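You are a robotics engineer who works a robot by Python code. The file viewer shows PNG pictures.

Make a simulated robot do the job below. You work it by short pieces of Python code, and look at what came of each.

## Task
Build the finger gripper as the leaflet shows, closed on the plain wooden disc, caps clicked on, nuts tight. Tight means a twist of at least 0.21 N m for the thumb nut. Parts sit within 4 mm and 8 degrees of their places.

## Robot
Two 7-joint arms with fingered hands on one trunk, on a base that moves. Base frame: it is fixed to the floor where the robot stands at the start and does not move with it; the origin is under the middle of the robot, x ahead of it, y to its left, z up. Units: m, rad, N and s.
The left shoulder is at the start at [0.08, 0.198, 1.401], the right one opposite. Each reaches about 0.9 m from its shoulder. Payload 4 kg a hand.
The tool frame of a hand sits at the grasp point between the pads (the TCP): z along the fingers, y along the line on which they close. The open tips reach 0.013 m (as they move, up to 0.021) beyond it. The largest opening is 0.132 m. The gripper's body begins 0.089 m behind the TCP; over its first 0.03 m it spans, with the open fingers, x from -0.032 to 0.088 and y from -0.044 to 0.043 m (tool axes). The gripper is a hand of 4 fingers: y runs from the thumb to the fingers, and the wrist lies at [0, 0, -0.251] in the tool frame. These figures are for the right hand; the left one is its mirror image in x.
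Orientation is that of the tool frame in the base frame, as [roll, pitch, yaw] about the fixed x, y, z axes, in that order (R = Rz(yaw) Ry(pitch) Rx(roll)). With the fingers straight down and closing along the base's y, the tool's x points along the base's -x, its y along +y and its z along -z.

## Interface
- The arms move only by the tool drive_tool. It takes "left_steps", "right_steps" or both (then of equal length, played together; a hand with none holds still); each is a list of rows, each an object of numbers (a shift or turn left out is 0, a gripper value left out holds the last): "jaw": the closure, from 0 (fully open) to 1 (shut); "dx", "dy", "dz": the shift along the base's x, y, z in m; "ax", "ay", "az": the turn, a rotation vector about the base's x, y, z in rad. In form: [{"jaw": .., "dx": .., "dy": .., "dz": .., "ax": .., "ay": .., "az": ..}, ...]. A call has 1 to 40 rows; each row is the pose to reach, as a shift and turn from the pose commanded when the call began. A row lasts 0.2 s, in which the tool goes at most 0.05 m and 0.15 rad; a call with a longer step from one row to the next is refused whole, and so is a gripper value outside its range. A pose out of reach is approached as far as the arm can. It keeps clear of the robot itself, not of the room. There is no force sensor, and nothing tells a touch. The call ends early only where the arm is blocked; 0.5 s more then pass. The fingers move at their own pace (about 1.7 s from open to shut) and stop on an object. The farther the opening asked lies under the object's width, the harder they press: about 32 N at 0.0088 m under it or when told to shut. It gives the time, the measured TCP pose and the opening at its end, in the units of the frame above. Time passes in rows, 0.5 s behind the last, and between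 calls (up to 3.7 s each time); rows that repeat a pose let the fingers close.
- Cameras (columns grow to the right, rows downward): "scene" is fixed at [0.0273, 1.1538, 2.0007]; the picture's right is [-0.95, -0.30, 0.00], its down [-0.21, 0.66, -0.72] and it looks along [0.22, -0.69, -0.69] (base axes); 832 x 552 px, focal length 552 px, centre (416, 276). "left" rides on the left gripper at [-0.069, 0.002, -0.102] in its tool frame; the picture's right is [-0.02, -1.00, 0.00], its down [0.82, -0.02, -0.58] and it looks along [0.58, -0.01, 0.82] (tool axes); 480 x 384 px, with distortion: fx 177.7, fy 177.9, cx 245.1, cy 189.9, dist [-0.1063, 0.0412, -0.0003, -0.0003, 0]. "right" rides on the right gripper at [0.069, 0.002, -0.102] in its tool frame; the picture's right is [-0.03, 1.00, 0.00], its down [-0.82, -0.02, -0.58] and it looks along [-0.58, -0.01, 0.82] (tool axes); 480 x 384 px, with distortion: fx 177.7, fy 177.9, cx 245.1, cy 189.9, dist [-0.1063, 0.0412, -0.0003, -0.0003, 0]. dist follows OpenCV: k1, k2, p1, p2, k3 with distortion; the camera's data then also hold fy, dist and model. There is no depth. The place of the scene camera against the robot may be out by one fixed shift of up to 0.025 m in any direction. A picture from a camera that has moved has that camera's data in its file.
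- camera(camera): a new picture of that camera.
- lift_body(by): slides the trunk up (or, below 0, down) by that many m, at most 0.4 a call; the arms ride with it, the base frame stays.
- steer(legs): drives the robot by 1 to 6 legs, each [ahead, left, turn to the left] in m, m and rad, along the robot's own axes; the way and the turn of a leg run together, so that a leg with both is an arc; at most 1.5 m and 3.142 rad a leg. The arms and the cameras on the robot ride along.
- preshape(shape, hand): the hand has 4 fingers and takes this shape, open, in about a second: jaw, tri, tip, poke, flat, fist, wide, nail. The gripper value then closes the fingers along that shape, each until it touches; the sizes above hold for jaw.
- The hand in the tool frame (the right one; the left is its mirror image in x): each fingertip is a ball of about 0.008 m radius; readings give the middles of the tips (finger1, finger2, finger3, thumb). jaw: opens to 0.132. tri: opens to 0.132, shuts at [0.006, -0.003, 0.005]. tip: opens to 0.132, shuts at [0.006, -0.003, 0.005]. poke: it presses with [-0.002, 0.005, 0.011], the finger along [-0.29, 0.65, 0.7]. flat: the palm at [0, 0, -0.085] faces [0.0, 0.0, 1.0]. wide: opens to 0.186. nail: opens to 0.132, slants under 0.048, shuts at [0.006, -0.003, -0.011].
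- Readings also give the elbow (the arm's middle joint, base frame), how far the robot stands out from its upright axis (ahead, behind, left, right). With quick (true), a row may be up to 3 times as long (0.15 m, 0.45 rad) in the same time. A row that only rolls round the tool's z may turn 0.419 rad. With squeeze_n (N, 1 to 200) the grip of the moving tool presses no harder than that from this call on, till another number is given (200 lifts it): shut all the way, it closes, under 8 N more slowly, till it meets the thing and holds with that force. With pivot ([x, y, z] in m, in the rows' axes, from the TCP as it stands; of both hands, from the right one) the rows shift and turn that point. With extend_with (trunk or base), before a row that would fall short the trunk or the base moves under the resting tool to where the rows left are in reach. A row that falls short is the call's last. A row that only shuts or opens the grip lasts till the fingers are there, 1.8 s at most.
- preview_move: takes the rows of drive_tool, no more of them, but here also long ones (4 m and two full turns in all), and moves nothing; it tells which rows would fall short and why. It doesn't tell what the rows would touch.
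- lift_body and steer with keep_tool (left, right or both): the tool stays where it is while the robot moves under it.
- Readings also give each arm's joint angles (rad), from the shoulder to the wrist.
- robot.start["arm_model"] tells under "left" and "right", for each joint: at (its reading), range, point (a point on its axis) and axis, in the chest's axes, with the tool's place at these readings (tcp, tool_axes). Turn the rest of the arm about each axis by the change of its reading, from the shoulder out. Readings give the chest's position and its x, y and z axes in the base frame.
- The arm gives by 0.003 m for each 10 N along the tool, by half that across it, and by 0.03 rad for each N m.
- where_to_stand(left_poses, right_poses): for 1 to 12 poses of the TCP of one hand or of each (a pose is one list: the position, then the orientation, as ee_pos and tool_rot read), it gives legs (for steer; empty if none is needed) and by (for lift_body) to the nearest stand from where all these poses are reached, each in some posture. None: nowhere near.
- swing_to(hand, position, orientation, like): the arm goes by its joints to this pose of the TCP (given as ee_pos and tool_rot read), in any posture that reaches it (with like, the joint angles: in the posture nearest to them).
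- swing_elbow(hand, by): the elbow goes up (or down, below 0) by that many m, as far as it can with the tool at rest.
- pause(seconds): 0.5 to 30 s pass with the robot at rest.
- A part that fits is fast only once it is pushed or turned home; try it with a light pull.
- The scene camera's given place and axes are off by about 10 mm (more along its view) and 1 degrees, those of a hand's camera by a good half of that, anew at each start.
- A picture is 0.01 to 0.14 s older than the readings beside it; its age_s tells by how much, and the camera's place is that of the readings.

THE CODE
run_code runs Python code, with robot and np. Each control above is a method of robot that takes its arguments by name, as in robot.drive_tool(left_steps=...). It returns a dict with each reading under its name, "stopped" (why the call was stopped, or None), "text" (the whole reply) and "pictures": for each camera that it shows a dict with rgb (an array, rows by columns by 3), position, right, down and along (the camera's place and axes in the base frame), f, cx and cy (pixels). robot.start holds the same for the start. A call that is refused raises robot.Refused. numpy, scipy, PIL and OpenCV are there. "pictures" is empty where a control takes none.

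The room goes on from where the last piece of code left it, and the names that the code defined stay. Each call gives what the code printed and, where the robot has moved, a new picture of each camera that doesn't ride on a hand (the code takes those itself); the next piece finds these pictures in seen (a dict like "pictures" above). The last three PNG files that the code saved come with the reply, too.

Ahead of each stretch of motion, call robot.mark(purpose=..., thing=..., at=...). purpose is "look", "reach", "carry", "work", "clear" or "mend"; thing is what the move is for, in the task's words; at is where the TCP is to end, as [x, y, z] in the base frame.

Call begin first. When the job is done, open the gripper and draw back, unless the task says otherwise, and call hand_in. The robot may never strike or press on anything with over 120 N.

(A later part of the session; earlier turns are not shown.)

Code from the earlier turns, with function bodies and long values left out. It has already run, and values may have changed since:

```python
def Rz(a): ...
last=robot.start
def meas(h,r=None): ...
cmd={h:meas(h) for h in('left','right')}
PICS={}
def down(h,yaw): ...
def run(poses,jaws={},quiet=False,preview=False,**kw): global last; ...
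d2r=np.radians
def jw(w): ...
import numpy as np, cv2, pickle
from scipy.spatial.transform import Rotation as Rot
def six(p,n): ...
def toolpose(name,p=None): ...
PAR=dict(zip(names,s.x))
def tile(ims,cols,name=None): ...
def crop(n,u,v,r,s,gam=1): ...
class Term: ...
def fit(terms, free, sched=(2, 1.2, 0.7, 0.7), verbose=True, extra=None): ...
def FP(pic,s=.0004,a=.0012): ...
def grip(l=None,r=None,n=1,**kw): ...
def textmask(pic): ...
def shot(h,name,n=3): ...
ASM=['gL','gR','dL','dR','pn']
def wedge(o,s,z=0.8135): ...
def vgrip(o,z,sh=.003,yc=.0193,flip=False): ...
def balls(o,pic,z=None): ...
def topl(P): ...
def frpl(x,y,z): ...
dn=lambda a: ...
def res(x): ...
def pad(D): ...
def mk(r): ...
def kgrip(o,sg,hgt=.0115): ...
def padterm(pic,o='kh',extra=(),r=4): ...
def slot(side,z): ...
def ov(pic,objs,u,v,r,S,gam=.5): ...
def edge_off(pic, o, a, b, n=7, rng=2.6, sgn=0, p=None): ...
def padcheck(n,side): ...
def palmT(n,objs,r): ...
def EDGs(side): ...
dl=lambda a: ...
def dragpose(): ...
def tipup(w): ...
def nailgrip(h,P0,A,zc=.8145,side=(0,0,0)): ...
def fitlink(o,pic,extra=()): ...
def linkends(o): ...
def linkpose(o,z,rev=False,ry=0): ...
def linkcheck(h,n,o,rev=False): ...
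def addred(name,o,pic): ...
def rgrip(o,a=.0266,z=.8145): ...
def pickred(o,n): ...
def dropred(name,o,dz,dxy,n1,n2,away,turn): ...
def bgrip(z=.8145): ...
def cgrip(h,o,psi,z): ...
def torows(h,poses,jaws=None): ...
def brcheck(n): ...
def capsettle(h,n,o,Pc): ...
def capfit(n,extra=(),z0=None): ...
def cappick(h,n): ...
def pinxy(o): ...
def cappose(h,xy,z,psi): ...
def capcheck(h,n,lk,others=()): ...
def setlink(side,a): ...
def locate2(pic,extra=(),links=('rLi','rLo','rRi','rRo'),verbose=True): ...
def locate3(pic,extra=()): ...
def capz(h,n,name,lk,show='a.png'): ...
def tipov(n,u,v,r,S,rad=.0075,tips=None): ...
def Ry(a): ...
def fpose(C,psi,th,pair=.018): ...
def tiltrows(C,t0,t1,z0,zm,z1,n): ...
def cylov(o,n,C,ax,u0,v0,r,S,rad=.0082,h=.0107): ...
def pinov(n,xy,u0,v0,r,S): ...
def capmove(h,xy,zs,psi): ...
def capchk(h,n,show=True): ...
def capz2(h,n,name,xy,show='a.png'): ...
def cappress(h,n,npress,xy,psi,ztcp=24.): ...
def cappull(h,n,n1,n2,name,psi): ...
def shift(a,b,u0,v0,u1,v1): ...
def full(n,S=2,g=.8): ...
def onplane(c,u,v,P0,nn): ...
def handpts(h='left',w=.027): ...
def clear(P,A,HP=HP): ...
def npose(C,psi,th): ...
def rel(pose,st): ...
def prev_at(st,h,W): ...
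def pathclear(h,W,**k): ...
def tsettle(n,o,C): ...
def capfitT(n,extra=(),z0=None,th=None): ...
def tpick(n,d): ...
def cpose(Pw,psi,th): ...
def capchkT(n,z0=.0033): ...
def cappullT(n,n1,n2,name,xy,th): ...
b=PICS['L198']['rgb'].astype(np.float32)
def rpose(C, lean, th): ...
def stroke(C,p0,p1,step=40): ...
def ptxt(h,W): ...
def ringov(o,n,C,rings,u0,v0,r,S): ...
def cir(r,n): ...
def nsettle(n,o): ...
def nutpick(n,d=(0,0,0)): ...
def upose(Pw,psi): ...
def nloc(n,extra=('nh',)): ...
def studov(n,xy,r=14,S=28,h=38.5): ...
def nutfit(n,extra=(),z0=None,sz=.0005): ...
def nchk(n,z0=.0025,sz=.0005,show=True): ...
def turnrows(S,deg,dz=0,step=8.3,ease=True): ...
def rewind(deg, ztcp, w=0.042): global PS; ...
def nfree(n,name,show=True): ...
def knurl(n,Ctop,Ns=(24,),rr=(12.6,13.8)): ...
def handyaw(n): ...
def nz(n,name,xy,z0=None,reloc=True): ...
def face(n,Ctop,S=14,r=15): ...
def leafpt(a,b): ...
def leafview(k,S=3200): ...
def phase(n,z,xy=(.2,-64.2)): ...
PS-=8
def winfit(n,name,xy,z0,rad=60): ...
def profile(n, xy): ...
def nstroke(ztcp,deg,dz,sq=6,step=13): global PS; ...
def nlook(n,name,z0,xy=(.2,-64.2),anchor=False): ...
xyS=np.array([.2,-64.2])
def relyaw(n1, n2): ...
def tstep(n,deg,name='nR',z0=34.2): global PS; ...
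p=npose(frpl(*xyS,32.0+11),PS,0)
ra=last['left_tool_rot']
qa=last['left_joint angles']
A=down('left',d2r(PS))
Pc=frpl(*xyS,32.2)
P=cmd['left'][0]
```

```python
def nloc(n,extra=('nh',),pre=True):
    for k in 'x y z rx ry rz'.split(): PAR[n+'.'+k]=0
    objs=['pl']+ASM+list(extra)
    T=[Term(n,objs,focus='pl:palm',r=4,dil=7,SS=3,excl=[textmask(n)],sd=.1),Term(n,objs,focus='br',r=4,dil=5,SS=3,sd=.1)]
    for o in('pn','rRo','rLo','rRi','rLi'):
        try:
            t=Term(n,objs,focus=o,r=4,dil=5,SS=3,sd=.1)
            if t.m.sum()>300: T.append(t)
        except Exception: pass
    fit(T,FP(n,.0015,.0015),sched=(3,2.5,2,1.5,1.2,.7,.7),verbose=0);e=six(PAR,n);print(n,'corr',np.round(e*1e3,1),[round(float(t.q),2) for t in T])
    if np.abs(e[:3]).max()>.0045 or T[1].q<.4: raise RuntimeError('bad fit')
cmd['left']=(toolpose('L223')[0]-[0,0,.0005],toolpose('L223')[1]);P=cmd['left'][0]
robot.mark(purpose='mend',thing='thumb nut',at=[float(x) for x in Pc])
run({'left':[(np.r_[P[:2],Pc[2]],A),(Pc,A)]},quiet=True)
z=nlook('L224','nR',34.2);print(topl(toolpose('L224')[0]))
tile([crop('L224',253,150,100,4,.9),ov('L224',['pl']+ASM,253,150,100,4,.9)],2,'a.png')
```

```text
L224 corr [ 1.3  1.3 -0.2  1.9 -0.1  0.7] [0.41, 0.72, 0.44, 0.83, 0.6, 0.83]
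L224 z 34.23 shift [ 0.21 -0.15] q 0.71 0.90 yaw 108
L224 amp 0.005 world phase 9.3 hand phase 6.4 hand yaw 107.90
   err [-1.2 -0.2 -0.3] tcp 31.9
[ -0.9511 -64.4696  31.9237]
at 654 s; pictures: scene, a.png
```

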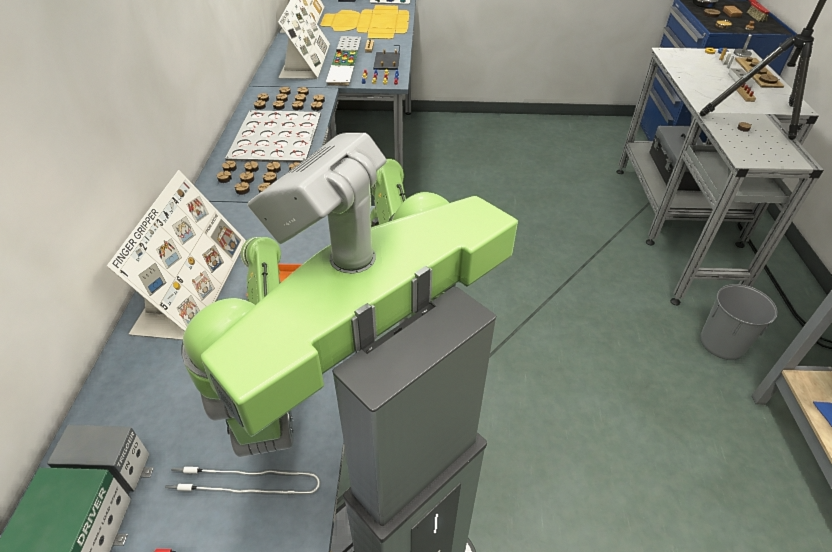

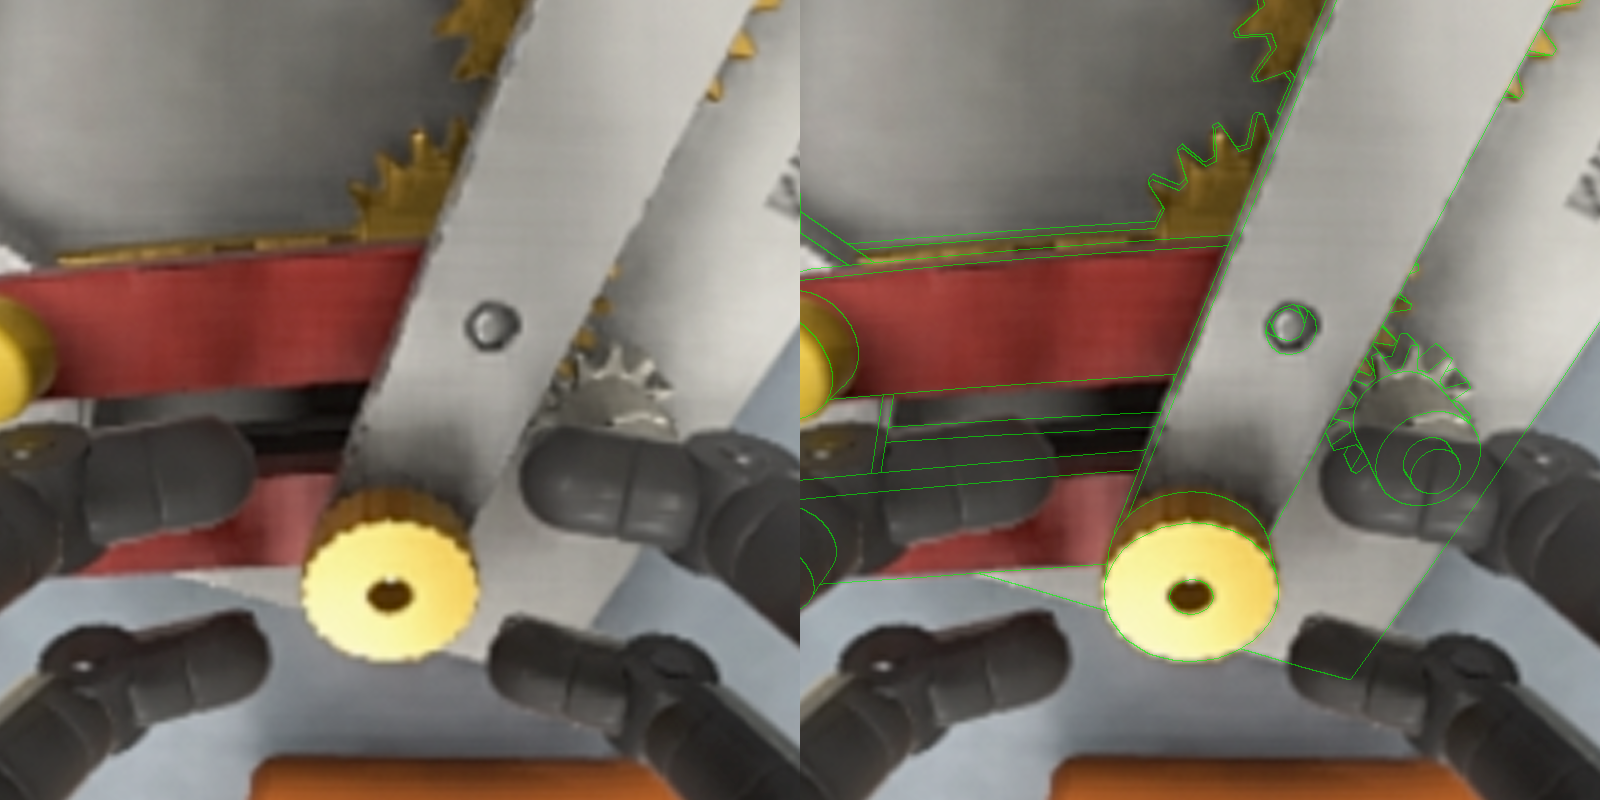

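```python
robot.mark(purpose='work',thing='thumb nut',at=[float(x) for x in Pc])
cmd['left']=(toolpose('L224')[0],cmd['left'][1])
run({'left':[(Pc,A)]*7},{'left':[1.]*7},squeeze_n=20,quiet=True)
def lag(): return Rot.from_matrix(meas('left')[1]@cmd['left'][1].T).as_rotvec()[2]*1e3
def cstep(n,deg,name='nR',z0=34.2):
    global PS
    if deg:
        P,A=cmd['left'];k=int(np.ceil(deg/4));run({'left':[(P,Rz(-d2r(deg*(i+1)/k))@A) for i in range(k)]},quiet=True);PS-=deg
    z=nlook(n,name,z0,tuple(xyS));e2=Rot.from_matrix(toolpose(n)[1]@cmd['left'][1].T).as_rotvec()[2]
    print('   lag mrad reading %.1f picture %.1f'%(lag(),e2*1e3),'q7',last['left_joint angles'][6],last['left_fingertips'],last['stopped'])
cstep('L225',0);cstep('L226',5)
tile([crop('L225',253,185,50,8,.9),crop('L226',253,185,50,8,.9)],2,'a.png')
```

```text
L225 corr [-0.4 -1.  -1.3  2.6  1.   0.3] [0.44, 0.73, 0.27, 0.72, 0.61, 0.82]
L225 z 34.29 shift [ 0.14 -0.5 ] q 0.79 0.91 yaw 108
L225 amp 0.014 world phase 9.5 hand phase 6.7 hand yaw 107.88
   err [ 1.2 -0.7 -0.1] tcp 32.1
   lag mrad reading -2.4 picture -2.0 q7 -0.824 [[-0.0183, 0.0117, -0.0111], [0.0183, 0.0069, -0.0094], [0.018, -0.006, -0.011], [-0.0173, -0.0095, -0.0096]] None
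L226 corr [ 0.1 -0.  -0.9  1.9 -2.6 -0.8] [0.48, 0.69, 0.34, 0.63, 0.79]
L226 z 34.06 shift [ 0.37 -0.76] q 0.84 0.90 yaw 103
L226 amp 0.004 world phase 8.0 hand phase 10.0 hand yaw 103.06
   err [ 0.9 -0.5 -1.6] tcp 30.6
   lag mrad reading 1.9 picture 1.1 q7 -0.901 [[-0.018, 0.0059, -0.0133], [0.0182, 0.0052, -0.0102], [0.0183, -0.0044, -0.0113], [-0.0179, -0.0037, -0.0134]] None
at 657 s; pictures: scene, a.png
```

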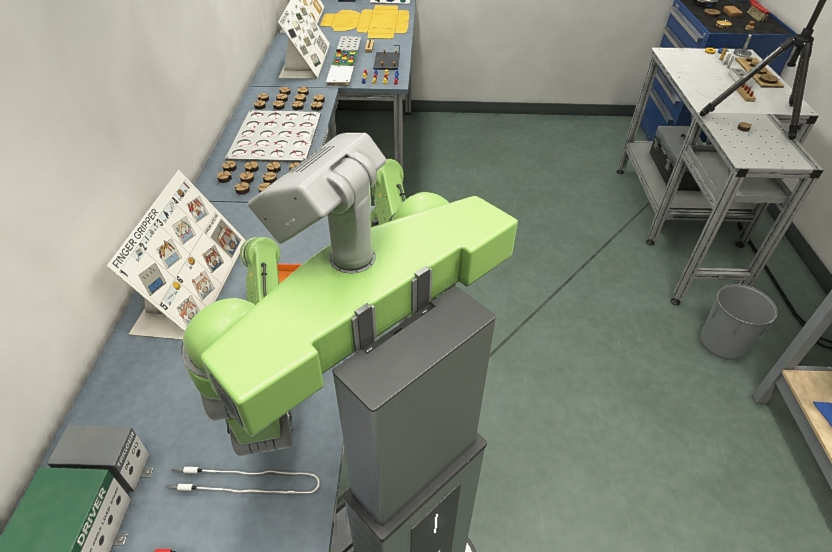

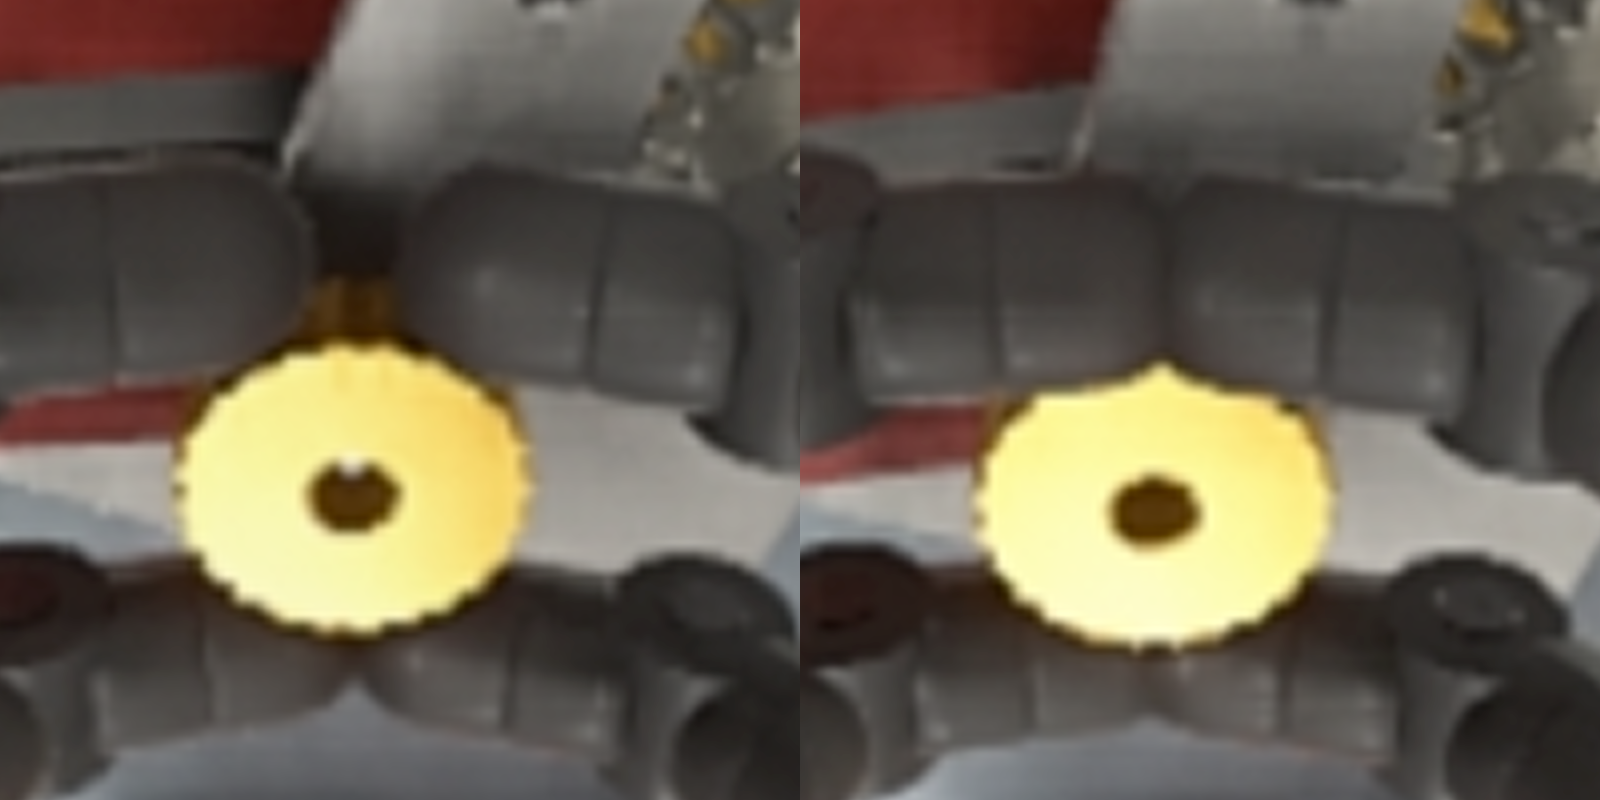

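```python
cstep('L227',10)
tile([crop('L226',253,185,50,8,.9),crop('L227',253,185,50,8,.9)],2,'a.png')
```

```text
L227 corr [-0.3  1.  -0.5  2.2 -2.1  0.1] [0.5, 0.69, 0.37, 0.56, 0.76]
L227 z 34.00 shift [ 0.19 -0.85] q 0.80 0.88 yaw 93
L227 amp 0.010 world phase 8.0 hand phase 4.8 hand yaw 93.14
   err [ 0.9 -0.6 -1.1] tcp 31.1
   lag mrad reading 2.4 picture 2.5 q7 -1.065 [[-0.018, 0.0072, -0.0116], [0.0181, 0.0039, -0.0094], [0.0178, -0.0047, -0.0099], [-0.0193, -0.0021, -0.0119]] None
at 658 s; pictures: scene, a.png
```

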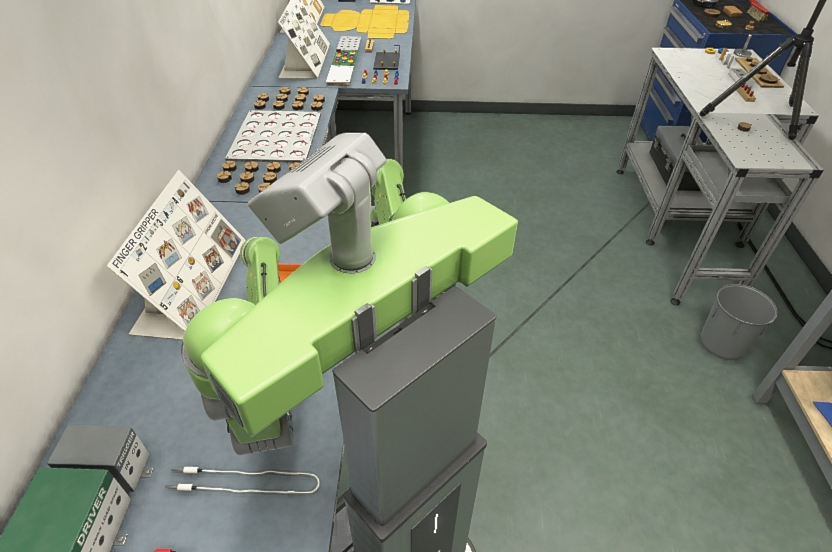

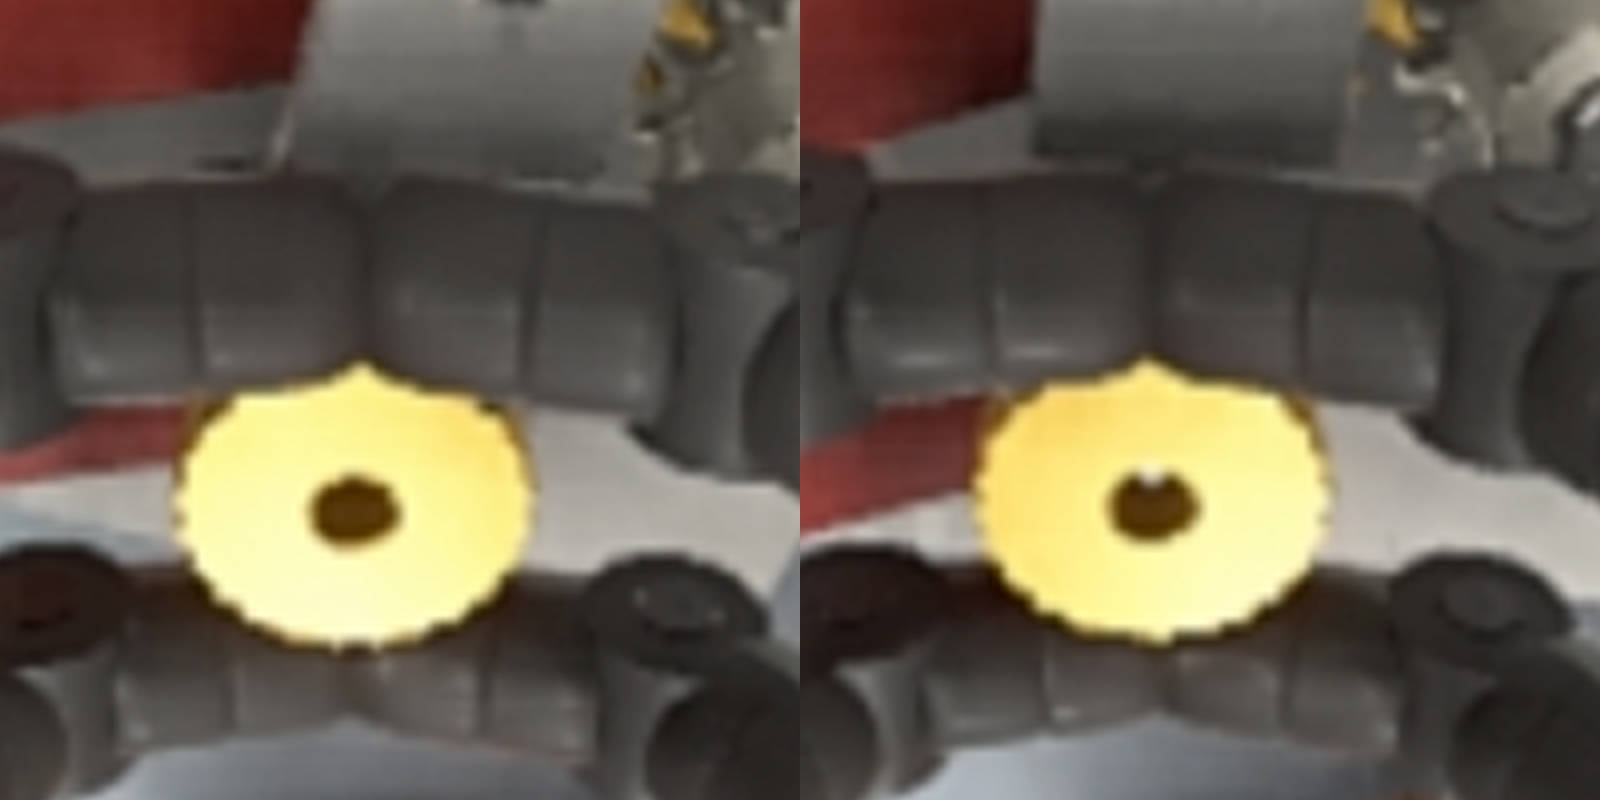

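```python
def errof(n):
    c=PICS[n];P,A=c['cmd'];return np.round(A.T@(c['P']-P)*1e3,1),np.round(A.T@Rot.from_matrix(c['A']@A.T).as_rotvec()*1e3,1)
for n in('R144','R145','R146','L168','L169','L170','L183','L184','L185','L194','L195','L196','L214','L216','L217','L219','L220','L221','L222','L224','L225','L226','L227'): print(n,*errof(n))
print(last['text'][:1500])
```

```text
R144 [-0.8 -0.2 -2.3] [-1.5 -2.1  1. ]
R145 [ -0.5   0.4 -11.5] [4.6 4.9 1. ]
R146 [-0.8 -0.7 -2.6] [-1.5 -3.1  1. ]
L168 [-1.  -0.8  1.1] [-2.6 -0.   3.4]
L169 [-0.2  1.5 -7. ] [-10.6  -2.   -6.6]
L170 [-0.  -0.6  0.7] [-3.6  0.  -4.6]
L183 [ 1.1  0.9 -1.2] [-1.6  1.  -5.2]
L184 [ 2.8 -0.8 -7.3] [-0.6  0.  -7.2]
L185 [ 1.6 -0.3  0.2] [-1.6  1.  -5.2]
L194 [ 1.1  1.  -0.3] [-7.6  7.  -5.2]
L195 [ 1.8  1.1 -8.6] [ 8.6  3.  -1.2]
L196 [ 1.   1.2 -1. ] [ 4.6  4.  -0.2]
L214 [-0.4 -1.1 -1. ] [3.6 2.  5.5]
L216 [-1.2 -1.1 -0.3] [-5.6  1.   6.5]
L217 [ 0.5 -1.1 -0.8] [-5.6  1.   1.5]
L219 [ 0.   1.5 -0.9] [-3.6  6.   1.3]
L220 [-3.3 -0.7  0. ] [ 3.6 -0.  -0.2]
L221 [-3.9 -0.8  1.8] [-0.6  0.  -3.6]
L222 [-1.   1.6  0.6] [-0.6 -2.   3.4]
L224 [0.5 3.  0.1] [-1.6  1.   2.4]
L225 [-0.2 -1.6 -1.2] [-1.6  1.   2.4]
L226 [-0.2 -0.5  0.7] [-4.6 -1.  -1.9]
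L227 [ 0.8 -1.   0.6] [-2.6  0.  -2.4]
time_s: 657.7
left_ee_pos: [0.6936, 0.3132, 0.8625]
left_tool_rot: [3.139, 0.0, -1.516]
left_width: 0.0001
left_shape: nail
left_fingertips: [[-0.018, 0.0072, -0.0116], [0.0181, 0.0039, -0.0094], [0.0178, -0.0047, -0.0099], [-0.0193, -0.0021, -0.0119]]
left_joint angles: [-0.546, 0.141, 0.876, 0.901, 0.97, -2.48, -1.065]
left_elbow: [0.5465, 0.575, 1.0462]
right_ee_pos: [0.4761, 0.0288, 0.9515]
right_tool_rot: [3.139, 0.002, -1.922]
right_width: 0.0241
right_shape: nail
right_fingertips: [[0.0175, 0.0213, -0.0114], [-0.0182, 0.0199, -0.0108], [-0.0188, -0.0194, -0.011], [0.0174, -0.0211, -0.0103]]
right_joint angles: [0.527, -0.283, 1.682, 0.586, 2.051, 2.632, -1.775]
right_elbow: [0.327, 0.2851, 1.1134]
left joints allow a turn about the tool's z of: [2.269, -4.363]
trunk travel left (down, up): [-0.68, 0.16]
robot x, y, heading: [0.2876, 0.6048, -0.508]
stands out: [0.561, 0.275, 0.29, 0.505]
chest position: [0.2883, 0.5999, 1.2691]
chest axes: [[0.8736, -0.4866, -0.002], [0.4866, 0.8736, 0.0011], [0.0012, -0.0019, 1.0]]
at 658 s; pictures: none, as the robot has not moved
```

```python
import inspect
shot('left',228)
tile([full(228) if False else crop(228,253,160,66,6,.9)],1,'a.png')
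from PIL import Image
Image.fromarray(PICS[228]['rgb'].astype(np.uint8)).resize((1440,1152),Image.BICUBIC).save('b.png')
```

```text
at 658 s; pictures: a.png, b.png
```

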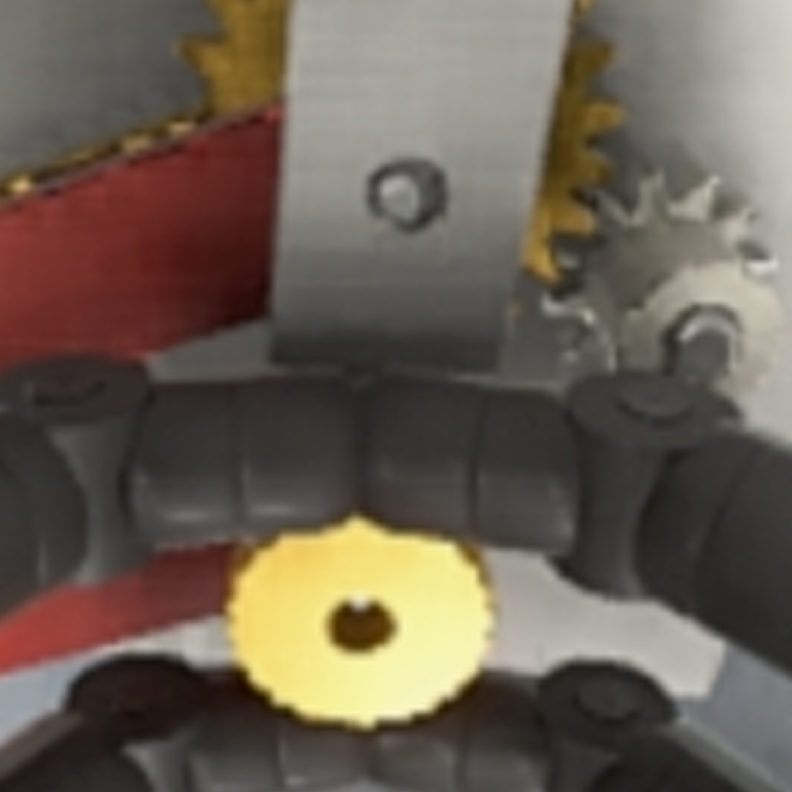

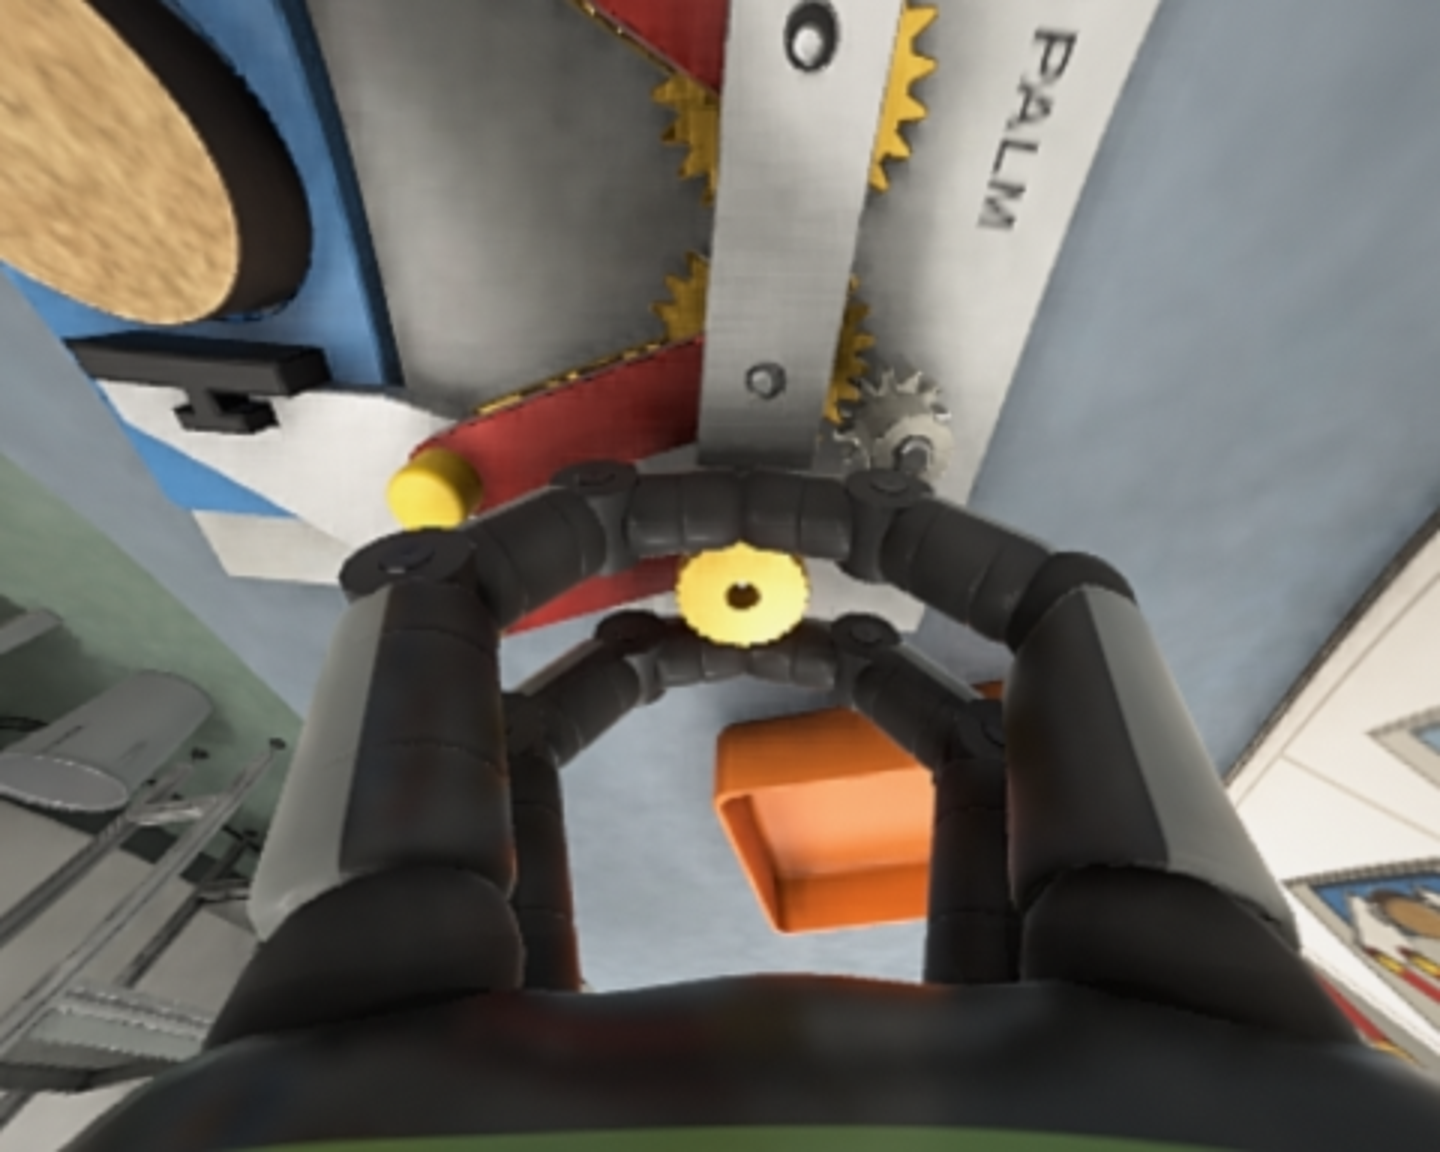

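```python
for n in range(200,229):
    if n in PICS and 'tips' in PICS[n]:
        c=PICS[n];print(n,'yaw %.1f'%handyaw(n),'tips',np.round(c['tips']*1e3,1).tolist(),'err',errof(n),'tcp pl',np.round(topl(c['P']),1))
```

```text
Traceback (most recent call last):
  File "code296", line 4, in <module>
    c=PICS[n];print(n,'yaw %.1f'%handyaw(n),'tips',np.round(c['tips']*1e3,1).tolist(),'err',errof(n),'tcp pl',np.round(topl(c['P']),1))
                                 ~~~~~~~^^^
  File "code276", line 9, in handyaw
    def handyaw(n): A=toolpose(n)[1]@RD;return np.degrees(np.arctan2(A[1,0],A[0,0]))
                      ~~~~~~~~^^^
TypeError: unsupported operand type(s) for +: 'int' and 'str'
at 658 s; pictures: none, as the robot has not moved
```

```python
PICS['228']=PICS.pop(228)
print(list(PICS.keys())[-40:])
for n in list(PICS.keys())[-30:]:
    if isinstance(n,str) and 'tips' in PICS[n]:
        c=PICS[n];print(n,'yaw %.1f'%handyaw(n),'tips',np.round(c['tips']*1e3,1).tolist(),'err',[list(map(float,e)) for e in errof(n)],'tcp pl',np.round(topl(c['P']),1))
```

```text
['L189', 'L190', 'L191', 'L192', 'L193', 'L194', 'L195', 'L196', 'L197', 'L198', 'L199', 'L200', 'L201', 'L202', 'L203', 'L204', 'L205', 'L206', 'L207', 'L208', 'L209', 'L210', 'L211', 'L212', 'L213', 'L214', 'L215', 'L216', 'L217', 'L218', 'L219', 'L220', 'L221', 'L222', 'L223', 'L224', 'L225', 'L226', 'L227', '228']
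L199 yaw 140.1 tips [[-17.9, 27.5, -10.8], [17.4, 27.7, -9.5], [18.1, -26.8, -9.9], [-18.4, -26.8, -11.0]] err [[1.5, 1.3, 0.7], [6.6, -1.0, -1.1]] tcp pl [161.9  64.8  19.1]
L200 yaw 140.0 tips [[-17.9, 27.5, -10.8], [17.4, 27.7, -9.5], [18.1, -26.8, -9.9], [-18.4, -26.8, -11.0]] err [[-1.5, -0.3, -1.2], [-0.6, 1.0, -0.1]] tcp pl [164.6  63.1 -11.5]
L201 yaw 140.0 tips [[-18.2, 20.2, -10.5], [18.8, 5.6, -11.5], [18.0, -6.5, -11.3], [-17.4, -18.6, -10.6]] err [[0.2, 0.4, 0.2], [-0.6, 3.0, 0.9]] tcp pl [165.5  61.5  -3.9]
L202 yaw -44.9 tips [[-17.7, 21.3, -9.7], [18.8, 5.6, -11.5], [18.0, -6.5, -11.3], [-18.5, -17.1, -11.4]] err [[-0.5, 0.8, 0.3], [-0.6, -0.0, 1.2]] tcp pl [-16.3 -48.7  58.2]
L203 yaw -45.0 tips [[-17.7, 21.3, -9.7], [18.8, 5.6, -11.5], [18.0, -6.5, -11.3], [-18.5, -17.1, -11.4]] err [[0.4, -0.9, -0.8], [0.6, -2.0, 3.2]] tcp pl [-14.9 -53.5  40.8]
L204 yaw -45.0 tips [[-17.7, 21.3, -9.7], [18.8, 5.6, -11.5], [18.0, -6.5, -11.3], [-18.5, -17.1, -11.4]] err [[-0.6, -0.7, -2.2], [-1.6, -4.0, 3.2]] tcp pl [-13.9 -54.3  35.5]
L205 yaw -164.5 tips [[-17.7, 21.3, -9.7], [18.8, 5.6, -11.5], [18.0, -6.5, -11.3], [-18.5, -17.1, -11.4]] err [[-1.6, 0.6, -2.5], [1.6, -4.0, -3.2]] tcp pl [ 14.8 -58.5  35.8]
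L206 yaw 5.1 tips [[-18.2, 20.0, -10.7], [18.8, 5.6, -11.5], [18.0, -6.5, -11.3], [-17.9, -17.8, -11.3]] err [[0.4, 0.0, -1.6], [7.6, 2.0, 2.7]] tcp pl [-17.5 -67.9  34.2]
L207 yaw -30.1 tips [[-18.0, 28.5, -11.2], [19.1, 28.7, -10.7], [18.2, -29.2, -10.8], [-18.1, -29.3, -11.1]] err [[-0.0, -0.0, 0.5], [1.6, 1.0, -0.0]] tcp pl [-15.8 -55.6  35. ]
L208 yaw -8.4 tips [[-17.3, 19.9, -11.0], [17.7, 5.7, -12.4], [17.9, -5.8, -11.8], [-18.6, -17.9, -11.0]] err [[0.2, -2.6, -1.8], [-2.6, 1.0, 5.0]] tcp pl [-18.3 -64.6  35.6]
L209 yaw -16.1 tips [[-17.3, 19.9, -11.0], [17.7, 5.7, -12.4], [17.9, -5.8, -11.8], [-18.6, -17.9, -11.0]] err [[0.1, -1.3, -2.5], [-1.6, 6.0, 2.3]] tcp pl [-17.8 -60.8  36.3]
L210 yaw -16.1 tips [[-18.1, 19.4, -10.0], [17.7, 5.7, -12.4], [17.9, -5.8, -11.8], [-18.4, -17.3, -10.4]] err [[1.1, -2.4, 1.7], [-3.6, 12.0, 1.4]] tcp pl [-19.1 -61.7  37.1]
L211 yaw -27.9 tips [[-18.5, 27.9, -9.9], [17.9, 28.0, -10.6], [18.2, -27.2, -10.8], [-18.5, -28.2, -11.0]] err [[0.7, -1.3, -0.8], [-2.6, 6.0, -1.1]] tcp pl [-17.1 -57.   36.4]
L212 yaw -20.3 tips [[-17.9, 19.9, -9.8], [18.1, 5.9, -10.7], [17.9, -5.8, -11.0], [-18.7, -18.3, -10.8]] err [[-0.5, -0.8, -2.7], [-3.6, 8.0, 4.5]] tcp pl [-16.7 -59.4  36.7]
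L213 yaw -28.2 tips [[-17.9, 28.2, -10.2], [18.2, 27.9, -10.7], [17.4, -28.2, -11.1], [-17.3, -27.7, -10.2]] err [[-0.9, -0.3, -1.9], [0.4, 7.0, 1.9]] tcp pl [-15.2 -56.9  35.7]
L214 yaw -20.4 tips [[-18.9, 20.1, -10.6], [18.1, 5.7, -11.7], [17.3, -6.6, -12.8], [-17.3, -17.9, -10.4]] err [[-0.4, -1.1, -1.0], [3.6, 2.0, 5.5]] tcp pl [-16.9 -59.6  33. ]
L215 yaw -28.2 tips [[-18.7, 27.9, -11.1], [17.7, 27.8, -11.4], [17.9, -27.1, -10.9], [-18.5, -28.0, -11.0]] err [[-0.1, -0.2, 0.4], [-2.6, 6.0, 0.9]] tcp pl [-15.9 -56.4  32.6]
L216 yaw -20.3 tips [[-17.8, 21.1, -11.2], [18.0, 7.2, -11.2], [18.6, -5.9, -11.7], [-19.7, -17.7, -9.9]] err [[-1.2, -1.1, -0.3], [-5.6, 1.0, 6.5]] tcp pl [-16.1 -59.9  32.3]
L217 yaw -20.1 tips [[-18.3, 29.5, -11.0], [17.5, 27.3, -11.5], [18.3, -27.2, -11.7], [-19.1, -27.7, -10.1]] err [[0.5, -1.1, -0.8], [-5.6, 1.0, 1.5]] tcp pl [-17.7 -59.3  32.8]
L218 yaw 130.1 tips [[-18.0, 28.4, -11.1], [17.5, 27.3, -11.5], [18.3, -27.2, -11.7], [-19.1, -27.7, -10.1]] err [[2.0, -0.5, 0.6], [-1.6, 4.0, -0.7]] tcp pl [ 13.8 -78.9  32.2]
L219 yaw 130.1 tips [[-17.8, 22.4, -10.1], [18.0, 12.4, -11.0], [17.8, -11.6, -11.1], [-18.7, -22.3, -10.1]] err [[0.0, 1.5, -0.9], [-3.6, 6.0, 1.3]] tcp pl [ 11.  -78.7  32.9]
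L220 yaw 120.3 tips [[-18.2, 18.2, -11.4], [18.4, 5.0, -11.9], [18.3, -5.0, -12.1], [-19.0, -17.8, -11.5]] err [[-3.3, -0.7, 0.0], [3.6, -0.0, -0.2]] tcp pl [  8.4 -76.4  32. ]
L221 yaw 108.6 tips [[-18.2, 18.2, -11.4], [18.4, 5.0, -11.9], [18.3, -5.0, -12.1], [-19.0, -17.8, -11.5]] err [[-3.9, -0.8, 1.8], [-0.6, 0.0, -3.6]] tcp pl [  5.7 -77.3  30.2]
L222 yaw 115.1 tips [[-18.0, 27.9, -11.5], [18.0, 26.7, -11.0], [18.0, -27.5, -10.4], [-18.1, -26.9, -11.1]] err [[-1.0, 1.6, 0.6], [-0.6, -2.0, 3.4]] tcp pl [  4.4 -80.8  31.4]
L223 yaw 108.0 tips [[-18.2, 26.7, -10.7], [18.0, 26.7, -11.0], [18.0, -27.5, -10.4], [-18.1, -26.9, -11.1]] err [[4.3, 2.4, 11.0], [-1.6, 2.0, 2.4]] tcp pl [ -0.6 -69.   21.2]
L224 yaw 107.9 tips [[-18.2, 26.7, -10.7], [18.0, 26.7, -11.0], [18.0, -27.5, -10.4], [-18.0, -27.3, -10.2]] err [[0.5, 3.0, 0.1], [-1.6, 1.0, 2.4]] tcp pl [ -2.4 -65.6  32.1]
L225 yaw 107.9 tips [[-18.3, 11.7, -11.1], [18.3, 6.9, -9.4], [18.0, -6.0, -11.0], [-17.3, -9.5, -9.6]] err [[-0.2, -1.6, -1.2], [-1.6, 1.0, 2.4]] tcp pl [  1.6 -63.4  33.4]
L226 yaw 103.1 tips [[-18.0, 5.9, -13.3], [18.2, 5.2, -10.2], [18.3, -4.4, -11.3], [-17.9, -3.7, -13.4]] err [[-0.2, -0.5, 0.7], [-4.6, -1.0, -1.9]] tcp pl [  0.6 -63.9  31.5]
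L227 yaw 93.1 tips [[-18.0, 7.2, -11.6], [18.1, 3.9, -9.4], [17.8, -4.7, -9.9], [-19.3, -2.1, -11.9]] err [[0.8, -1.0, 0.6], [-2.6, 0.0, -2.4]] tcp pl [  1.3 -65.   31.6]
228 yaw 93.1 tips [[-18.0, 7.2, -11.6], [18.1, 3.9, -9.4], [17.8, -4.7, -9.9], [-19.3, -2.1, -11.9]] err [[0.8, -1.0, 0.6], [-2.6, 0.0, -2.4]] tcp pl [  1.3 -65.   31.6]
at 658 s; pictures: none, as the robot has not moved
```

```python
nlook('L228','nR',34.2,tuple(xyS))
P,A=cmd['left']
tgt=npose(frpl(*xyS,31.9+11),PS+25,0)
robot.mark(purpose='work',thing='thumb nut',at=[float(x) for x in tgt[0]])
rows=[(P,A)]*3
for s in(.15,.5,.85,1.):
    rows.append((P+(tgt[0]-P)*s,Rz(d2r(25*s))@A))
run({'left':rows},{'left':[jw(.036)]*len(rows)},quiet=True,squeeze_n=200);PS+=25
print(last['left_fingertips'],last['stopped'])
nlook('L229','nR',34.2,tuple(xyS))
P,A=toolpose('L229');b=P+A@np.array([-.018,0,-.011]);print('ball centre rel stud, tool axes',np.round(A.T@(b-frpl(*xyS,43))*1e3,2))
tile([crop('L229',253,160,66,6,.9),tipov('L229',253,160,66,6)],2,'a.png')
```

```text
L228 corr [-0.3  1.  -0.5  2.1 -2.  -0.1] [0.5, 0.68, 0.37, 0.56, 0.76]
L228 z 34.01 shift [ 0.19 -0.86] q 0.80 0.88 yaw 93
L228 amp 0.011 world phase 8.0 hand phase 4.8 hand yaw 93.13
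   err [ 0.9 -0.6 -1.1] tcp 31.1
Traceback (most recent call last):
  File "code298", line 9, in <module>
    run({'left':rows},{'left':[jw(.036)]*len(rows)},quiet=True,squeeze_n=200);PS+=25
    ~~~^^^^^^^^^^^^^^^^^^^^^^^^^^^^^^^^^^^^^^^^^^^^^^^^^^^^^^^^^^^^^^^^^^^^^^
  File "code6", line 37, in run
    last=robot.drive_tool(**args,**kw)
Refused: row 5 steps farther than a row can; nothing moved
at 658 s; pictures: scene
```

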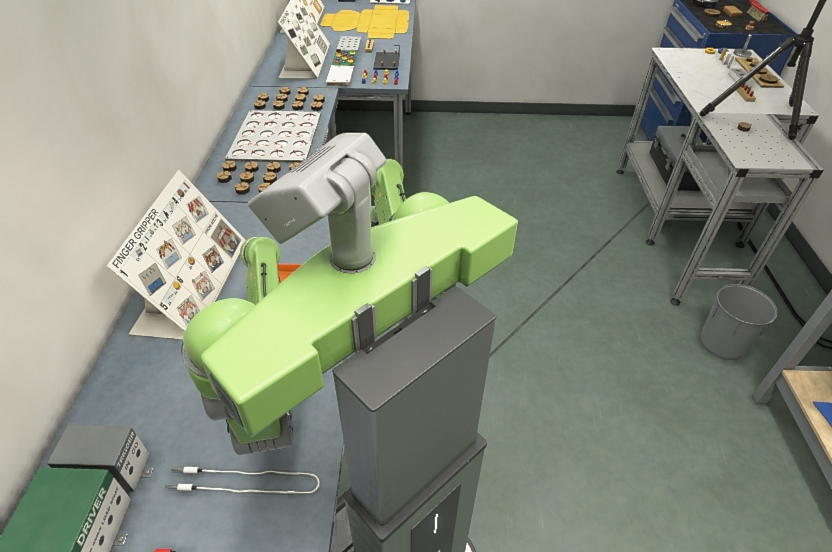

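```python
P,A=cmd['left']
rows=[(P,A)]*3
for s in(.17,.5,.83,1.):
    rows.append((P+(tgt[0]-P)*s,Rz(d2r(25*s))@A))
run({'left':rows},{'left':[jw(.036)]*len(rows)},quiet=True,squeeze_n=200);PS+=25
print(last['left_fingertips'],last['stopped'])
nlook('L229','nR',34.2,tuple(xyS))
P,A=toolpose('L229');b=P+A@np.array([-.018,0,-.011]);print('ball centre rel stud, tool axes',np.round(A.T@(b-frpl(*xyS,43))*1e3,2))
tile([crop('L229',253,160,66,6,.9),tipov('L229',253,160,66,6)],2,'a.png')
```

```text
[[-0.0177, 0.0255, -0.0109], [0.0177, 0.0266, -0.0105], [0.0176, -0.0264, -0.0113], [-0.0189, -0.0258, -0.0112]] None
L229 corr [ 0.4 -0.5 -0.9  1.7 -2.2  1.2] [0.47, 0.73, 0.38, 0.53, 0.67, 0.81]
L229 z 33.99 shift [ 0.12 -0.21] q 0.76 0.83 yaw 118
L229 amp 0.022 world phase 8.3 hand phase 10.0 hand yaw 118.30
   err [ 1.2 -0.6 -1. ] tcp 30.9
ball centre rel stud, tool axes [ 1.04 -0.62  1.15]
at 660 s; pictures: scene, a.png
```

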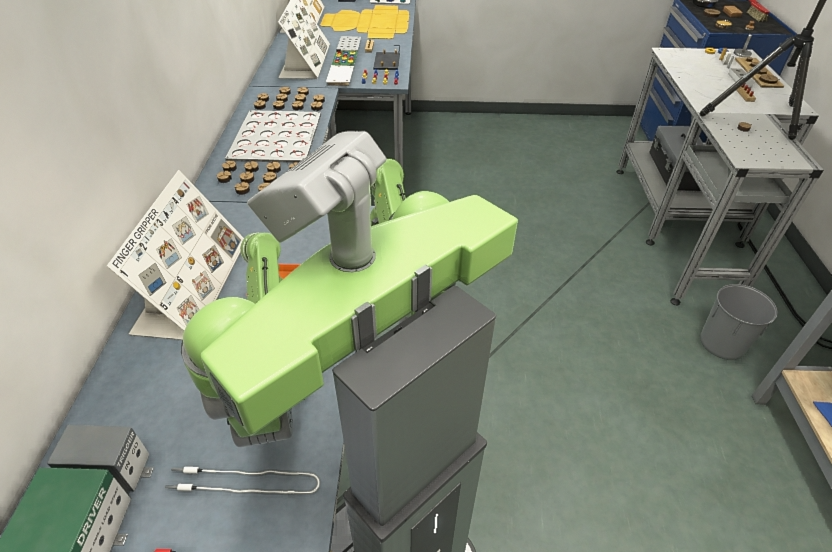

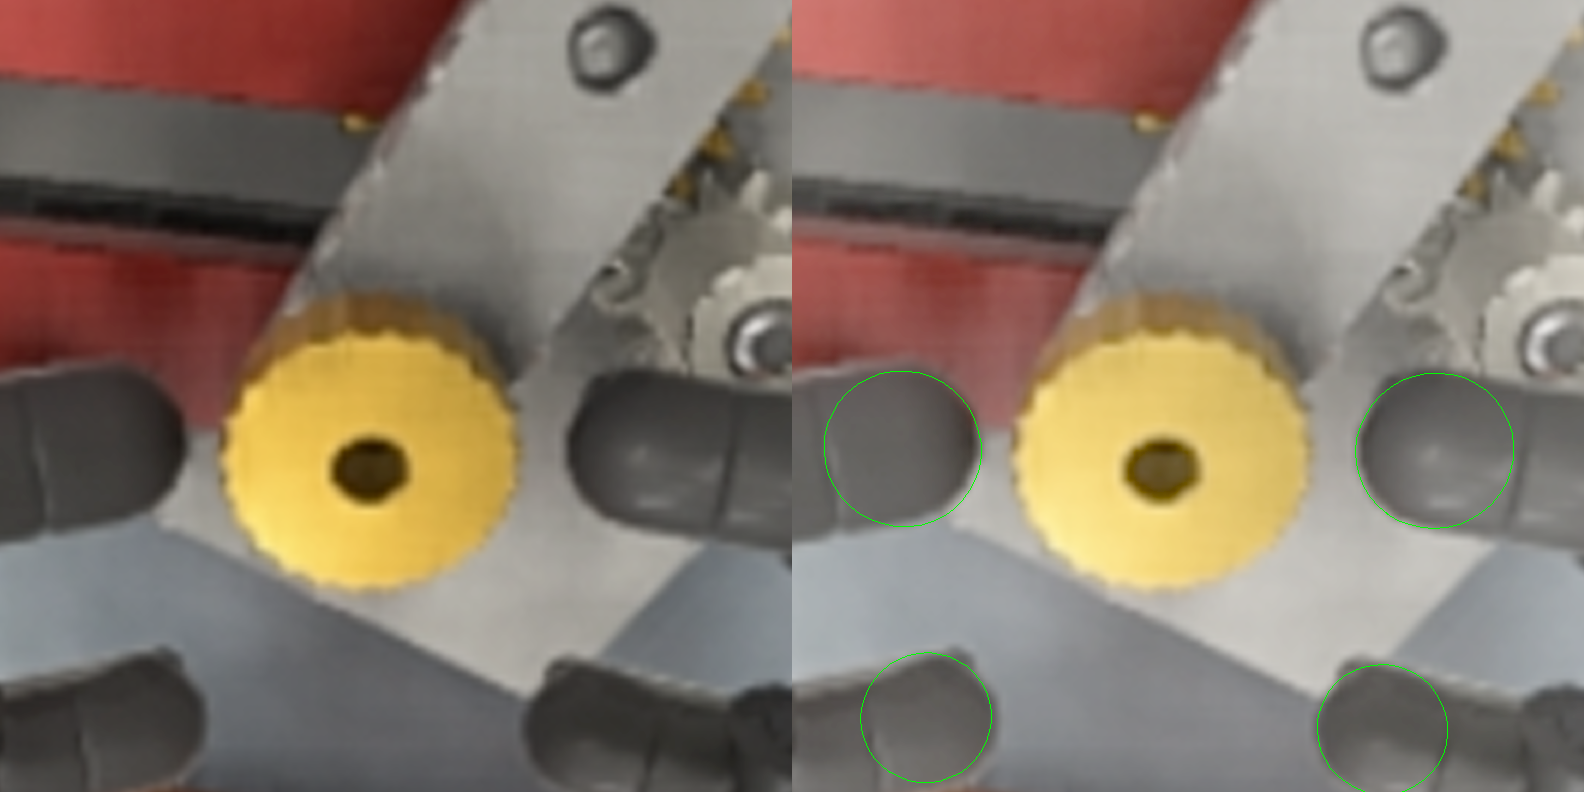

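```python
P,A=cmd['left'];P=P+A@np.array([-.0007,.0005,-.0008])
run({'left':[(P,A)]*5},{'left':[1.]*5},quiet=True,squeeze_n=200)
print(last['left_fingertips'],last['left_width'],last['stopped'])
def balloff(n):
    P,A=toolpose(n);b=P+A@np.array([-.018,0,-.011]);print('   ball centre rel stud, tool axes',np.round(A.T@(b-frpl(*xyS,43))*1e3,2),'lag %.1f'%lag())
nlook('L230','nR',34.0,tuple(xyS));balloff('L230')
tile([crop('L230',253,160,66,6,.9),tipov('L230',253,160,66,6)],2,'a.png')
```

```text
[[-0.0174, 0.0209, -0.0111], [0.0182, 0.009, -0.0109], [0.0177, -0.011, -0.0115], [-0.0186, -0.0229, -0.0108]] 0.0181 None
L230 corr [ 0.7  1.  -0.8  4.3 -2.   3.1] [0.43, 0.77, 0.43, 0.52, 0.62, 0.9]
L230 z 33.87 shift [ 0.06 -0.16] q 0.79 0.89 yaw 118
L230 amp 0.021 world phase 8.3 hand phase 10.1 hand yaw 118.24
   err [ 0.8 -0.4 -0.8] tcp 31.9
   ball centre rel stud, tool axes [0.03 0.04 0.09] lag 1.1
at 662 s; pictures: scene, a.png
```

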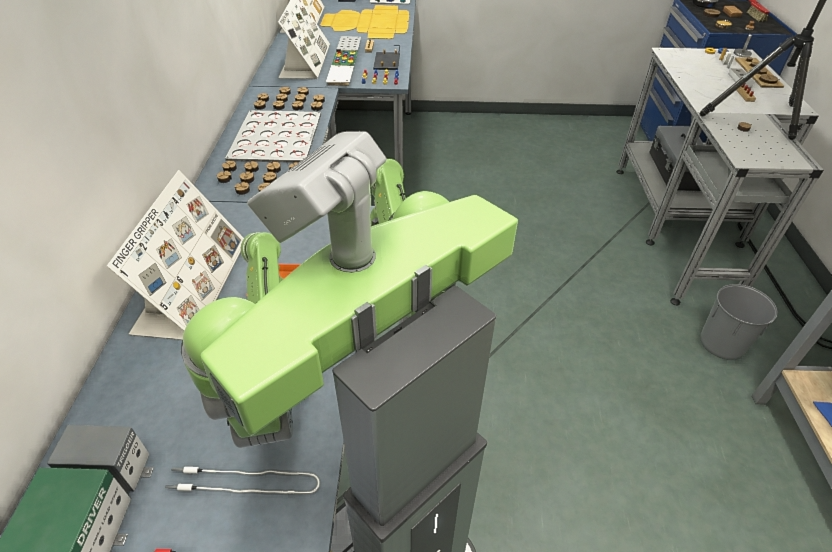

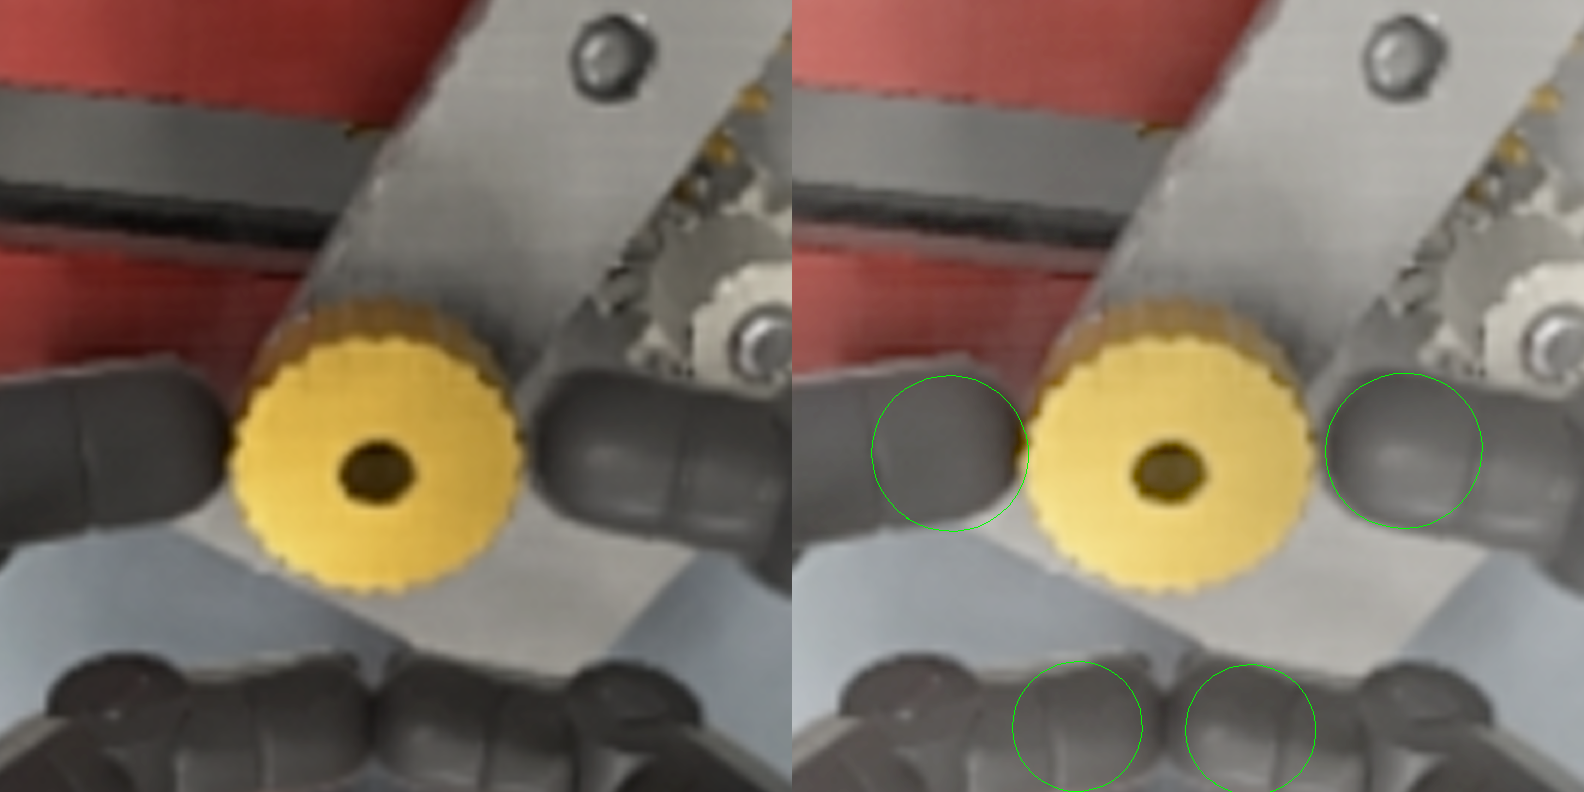

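```python
r=robot.camera(camera='left');print(r['text'][:700])
nlook('L231','nR',34.0,tuple(xyS));balloff('L231')
tile([crop('L231',253,160,66,6,.9),tipov('L231',253,160,66,6)],2,'a.png')
```

```text
taken
L231 corr [ 0.7  1.  -0.8  4.6 -2.3  2.9] [0.43, 0.77, 0.42, 0.51, 0.62, 0.91]
L231 z 33.85 shift [ 0.08 -0.14] q 0.79 0.88 yaw 118
L231 amp 0.022 world phase 8.3 hand phase 10.1 hand yaw 118.23
   err [ 0.8 -0.4 -0.9] tcp 31.8
   ball centre rel stud, tool axes [0.03 0.03 0.12] lag 1.1
at 662 s; pictures: a.png
```

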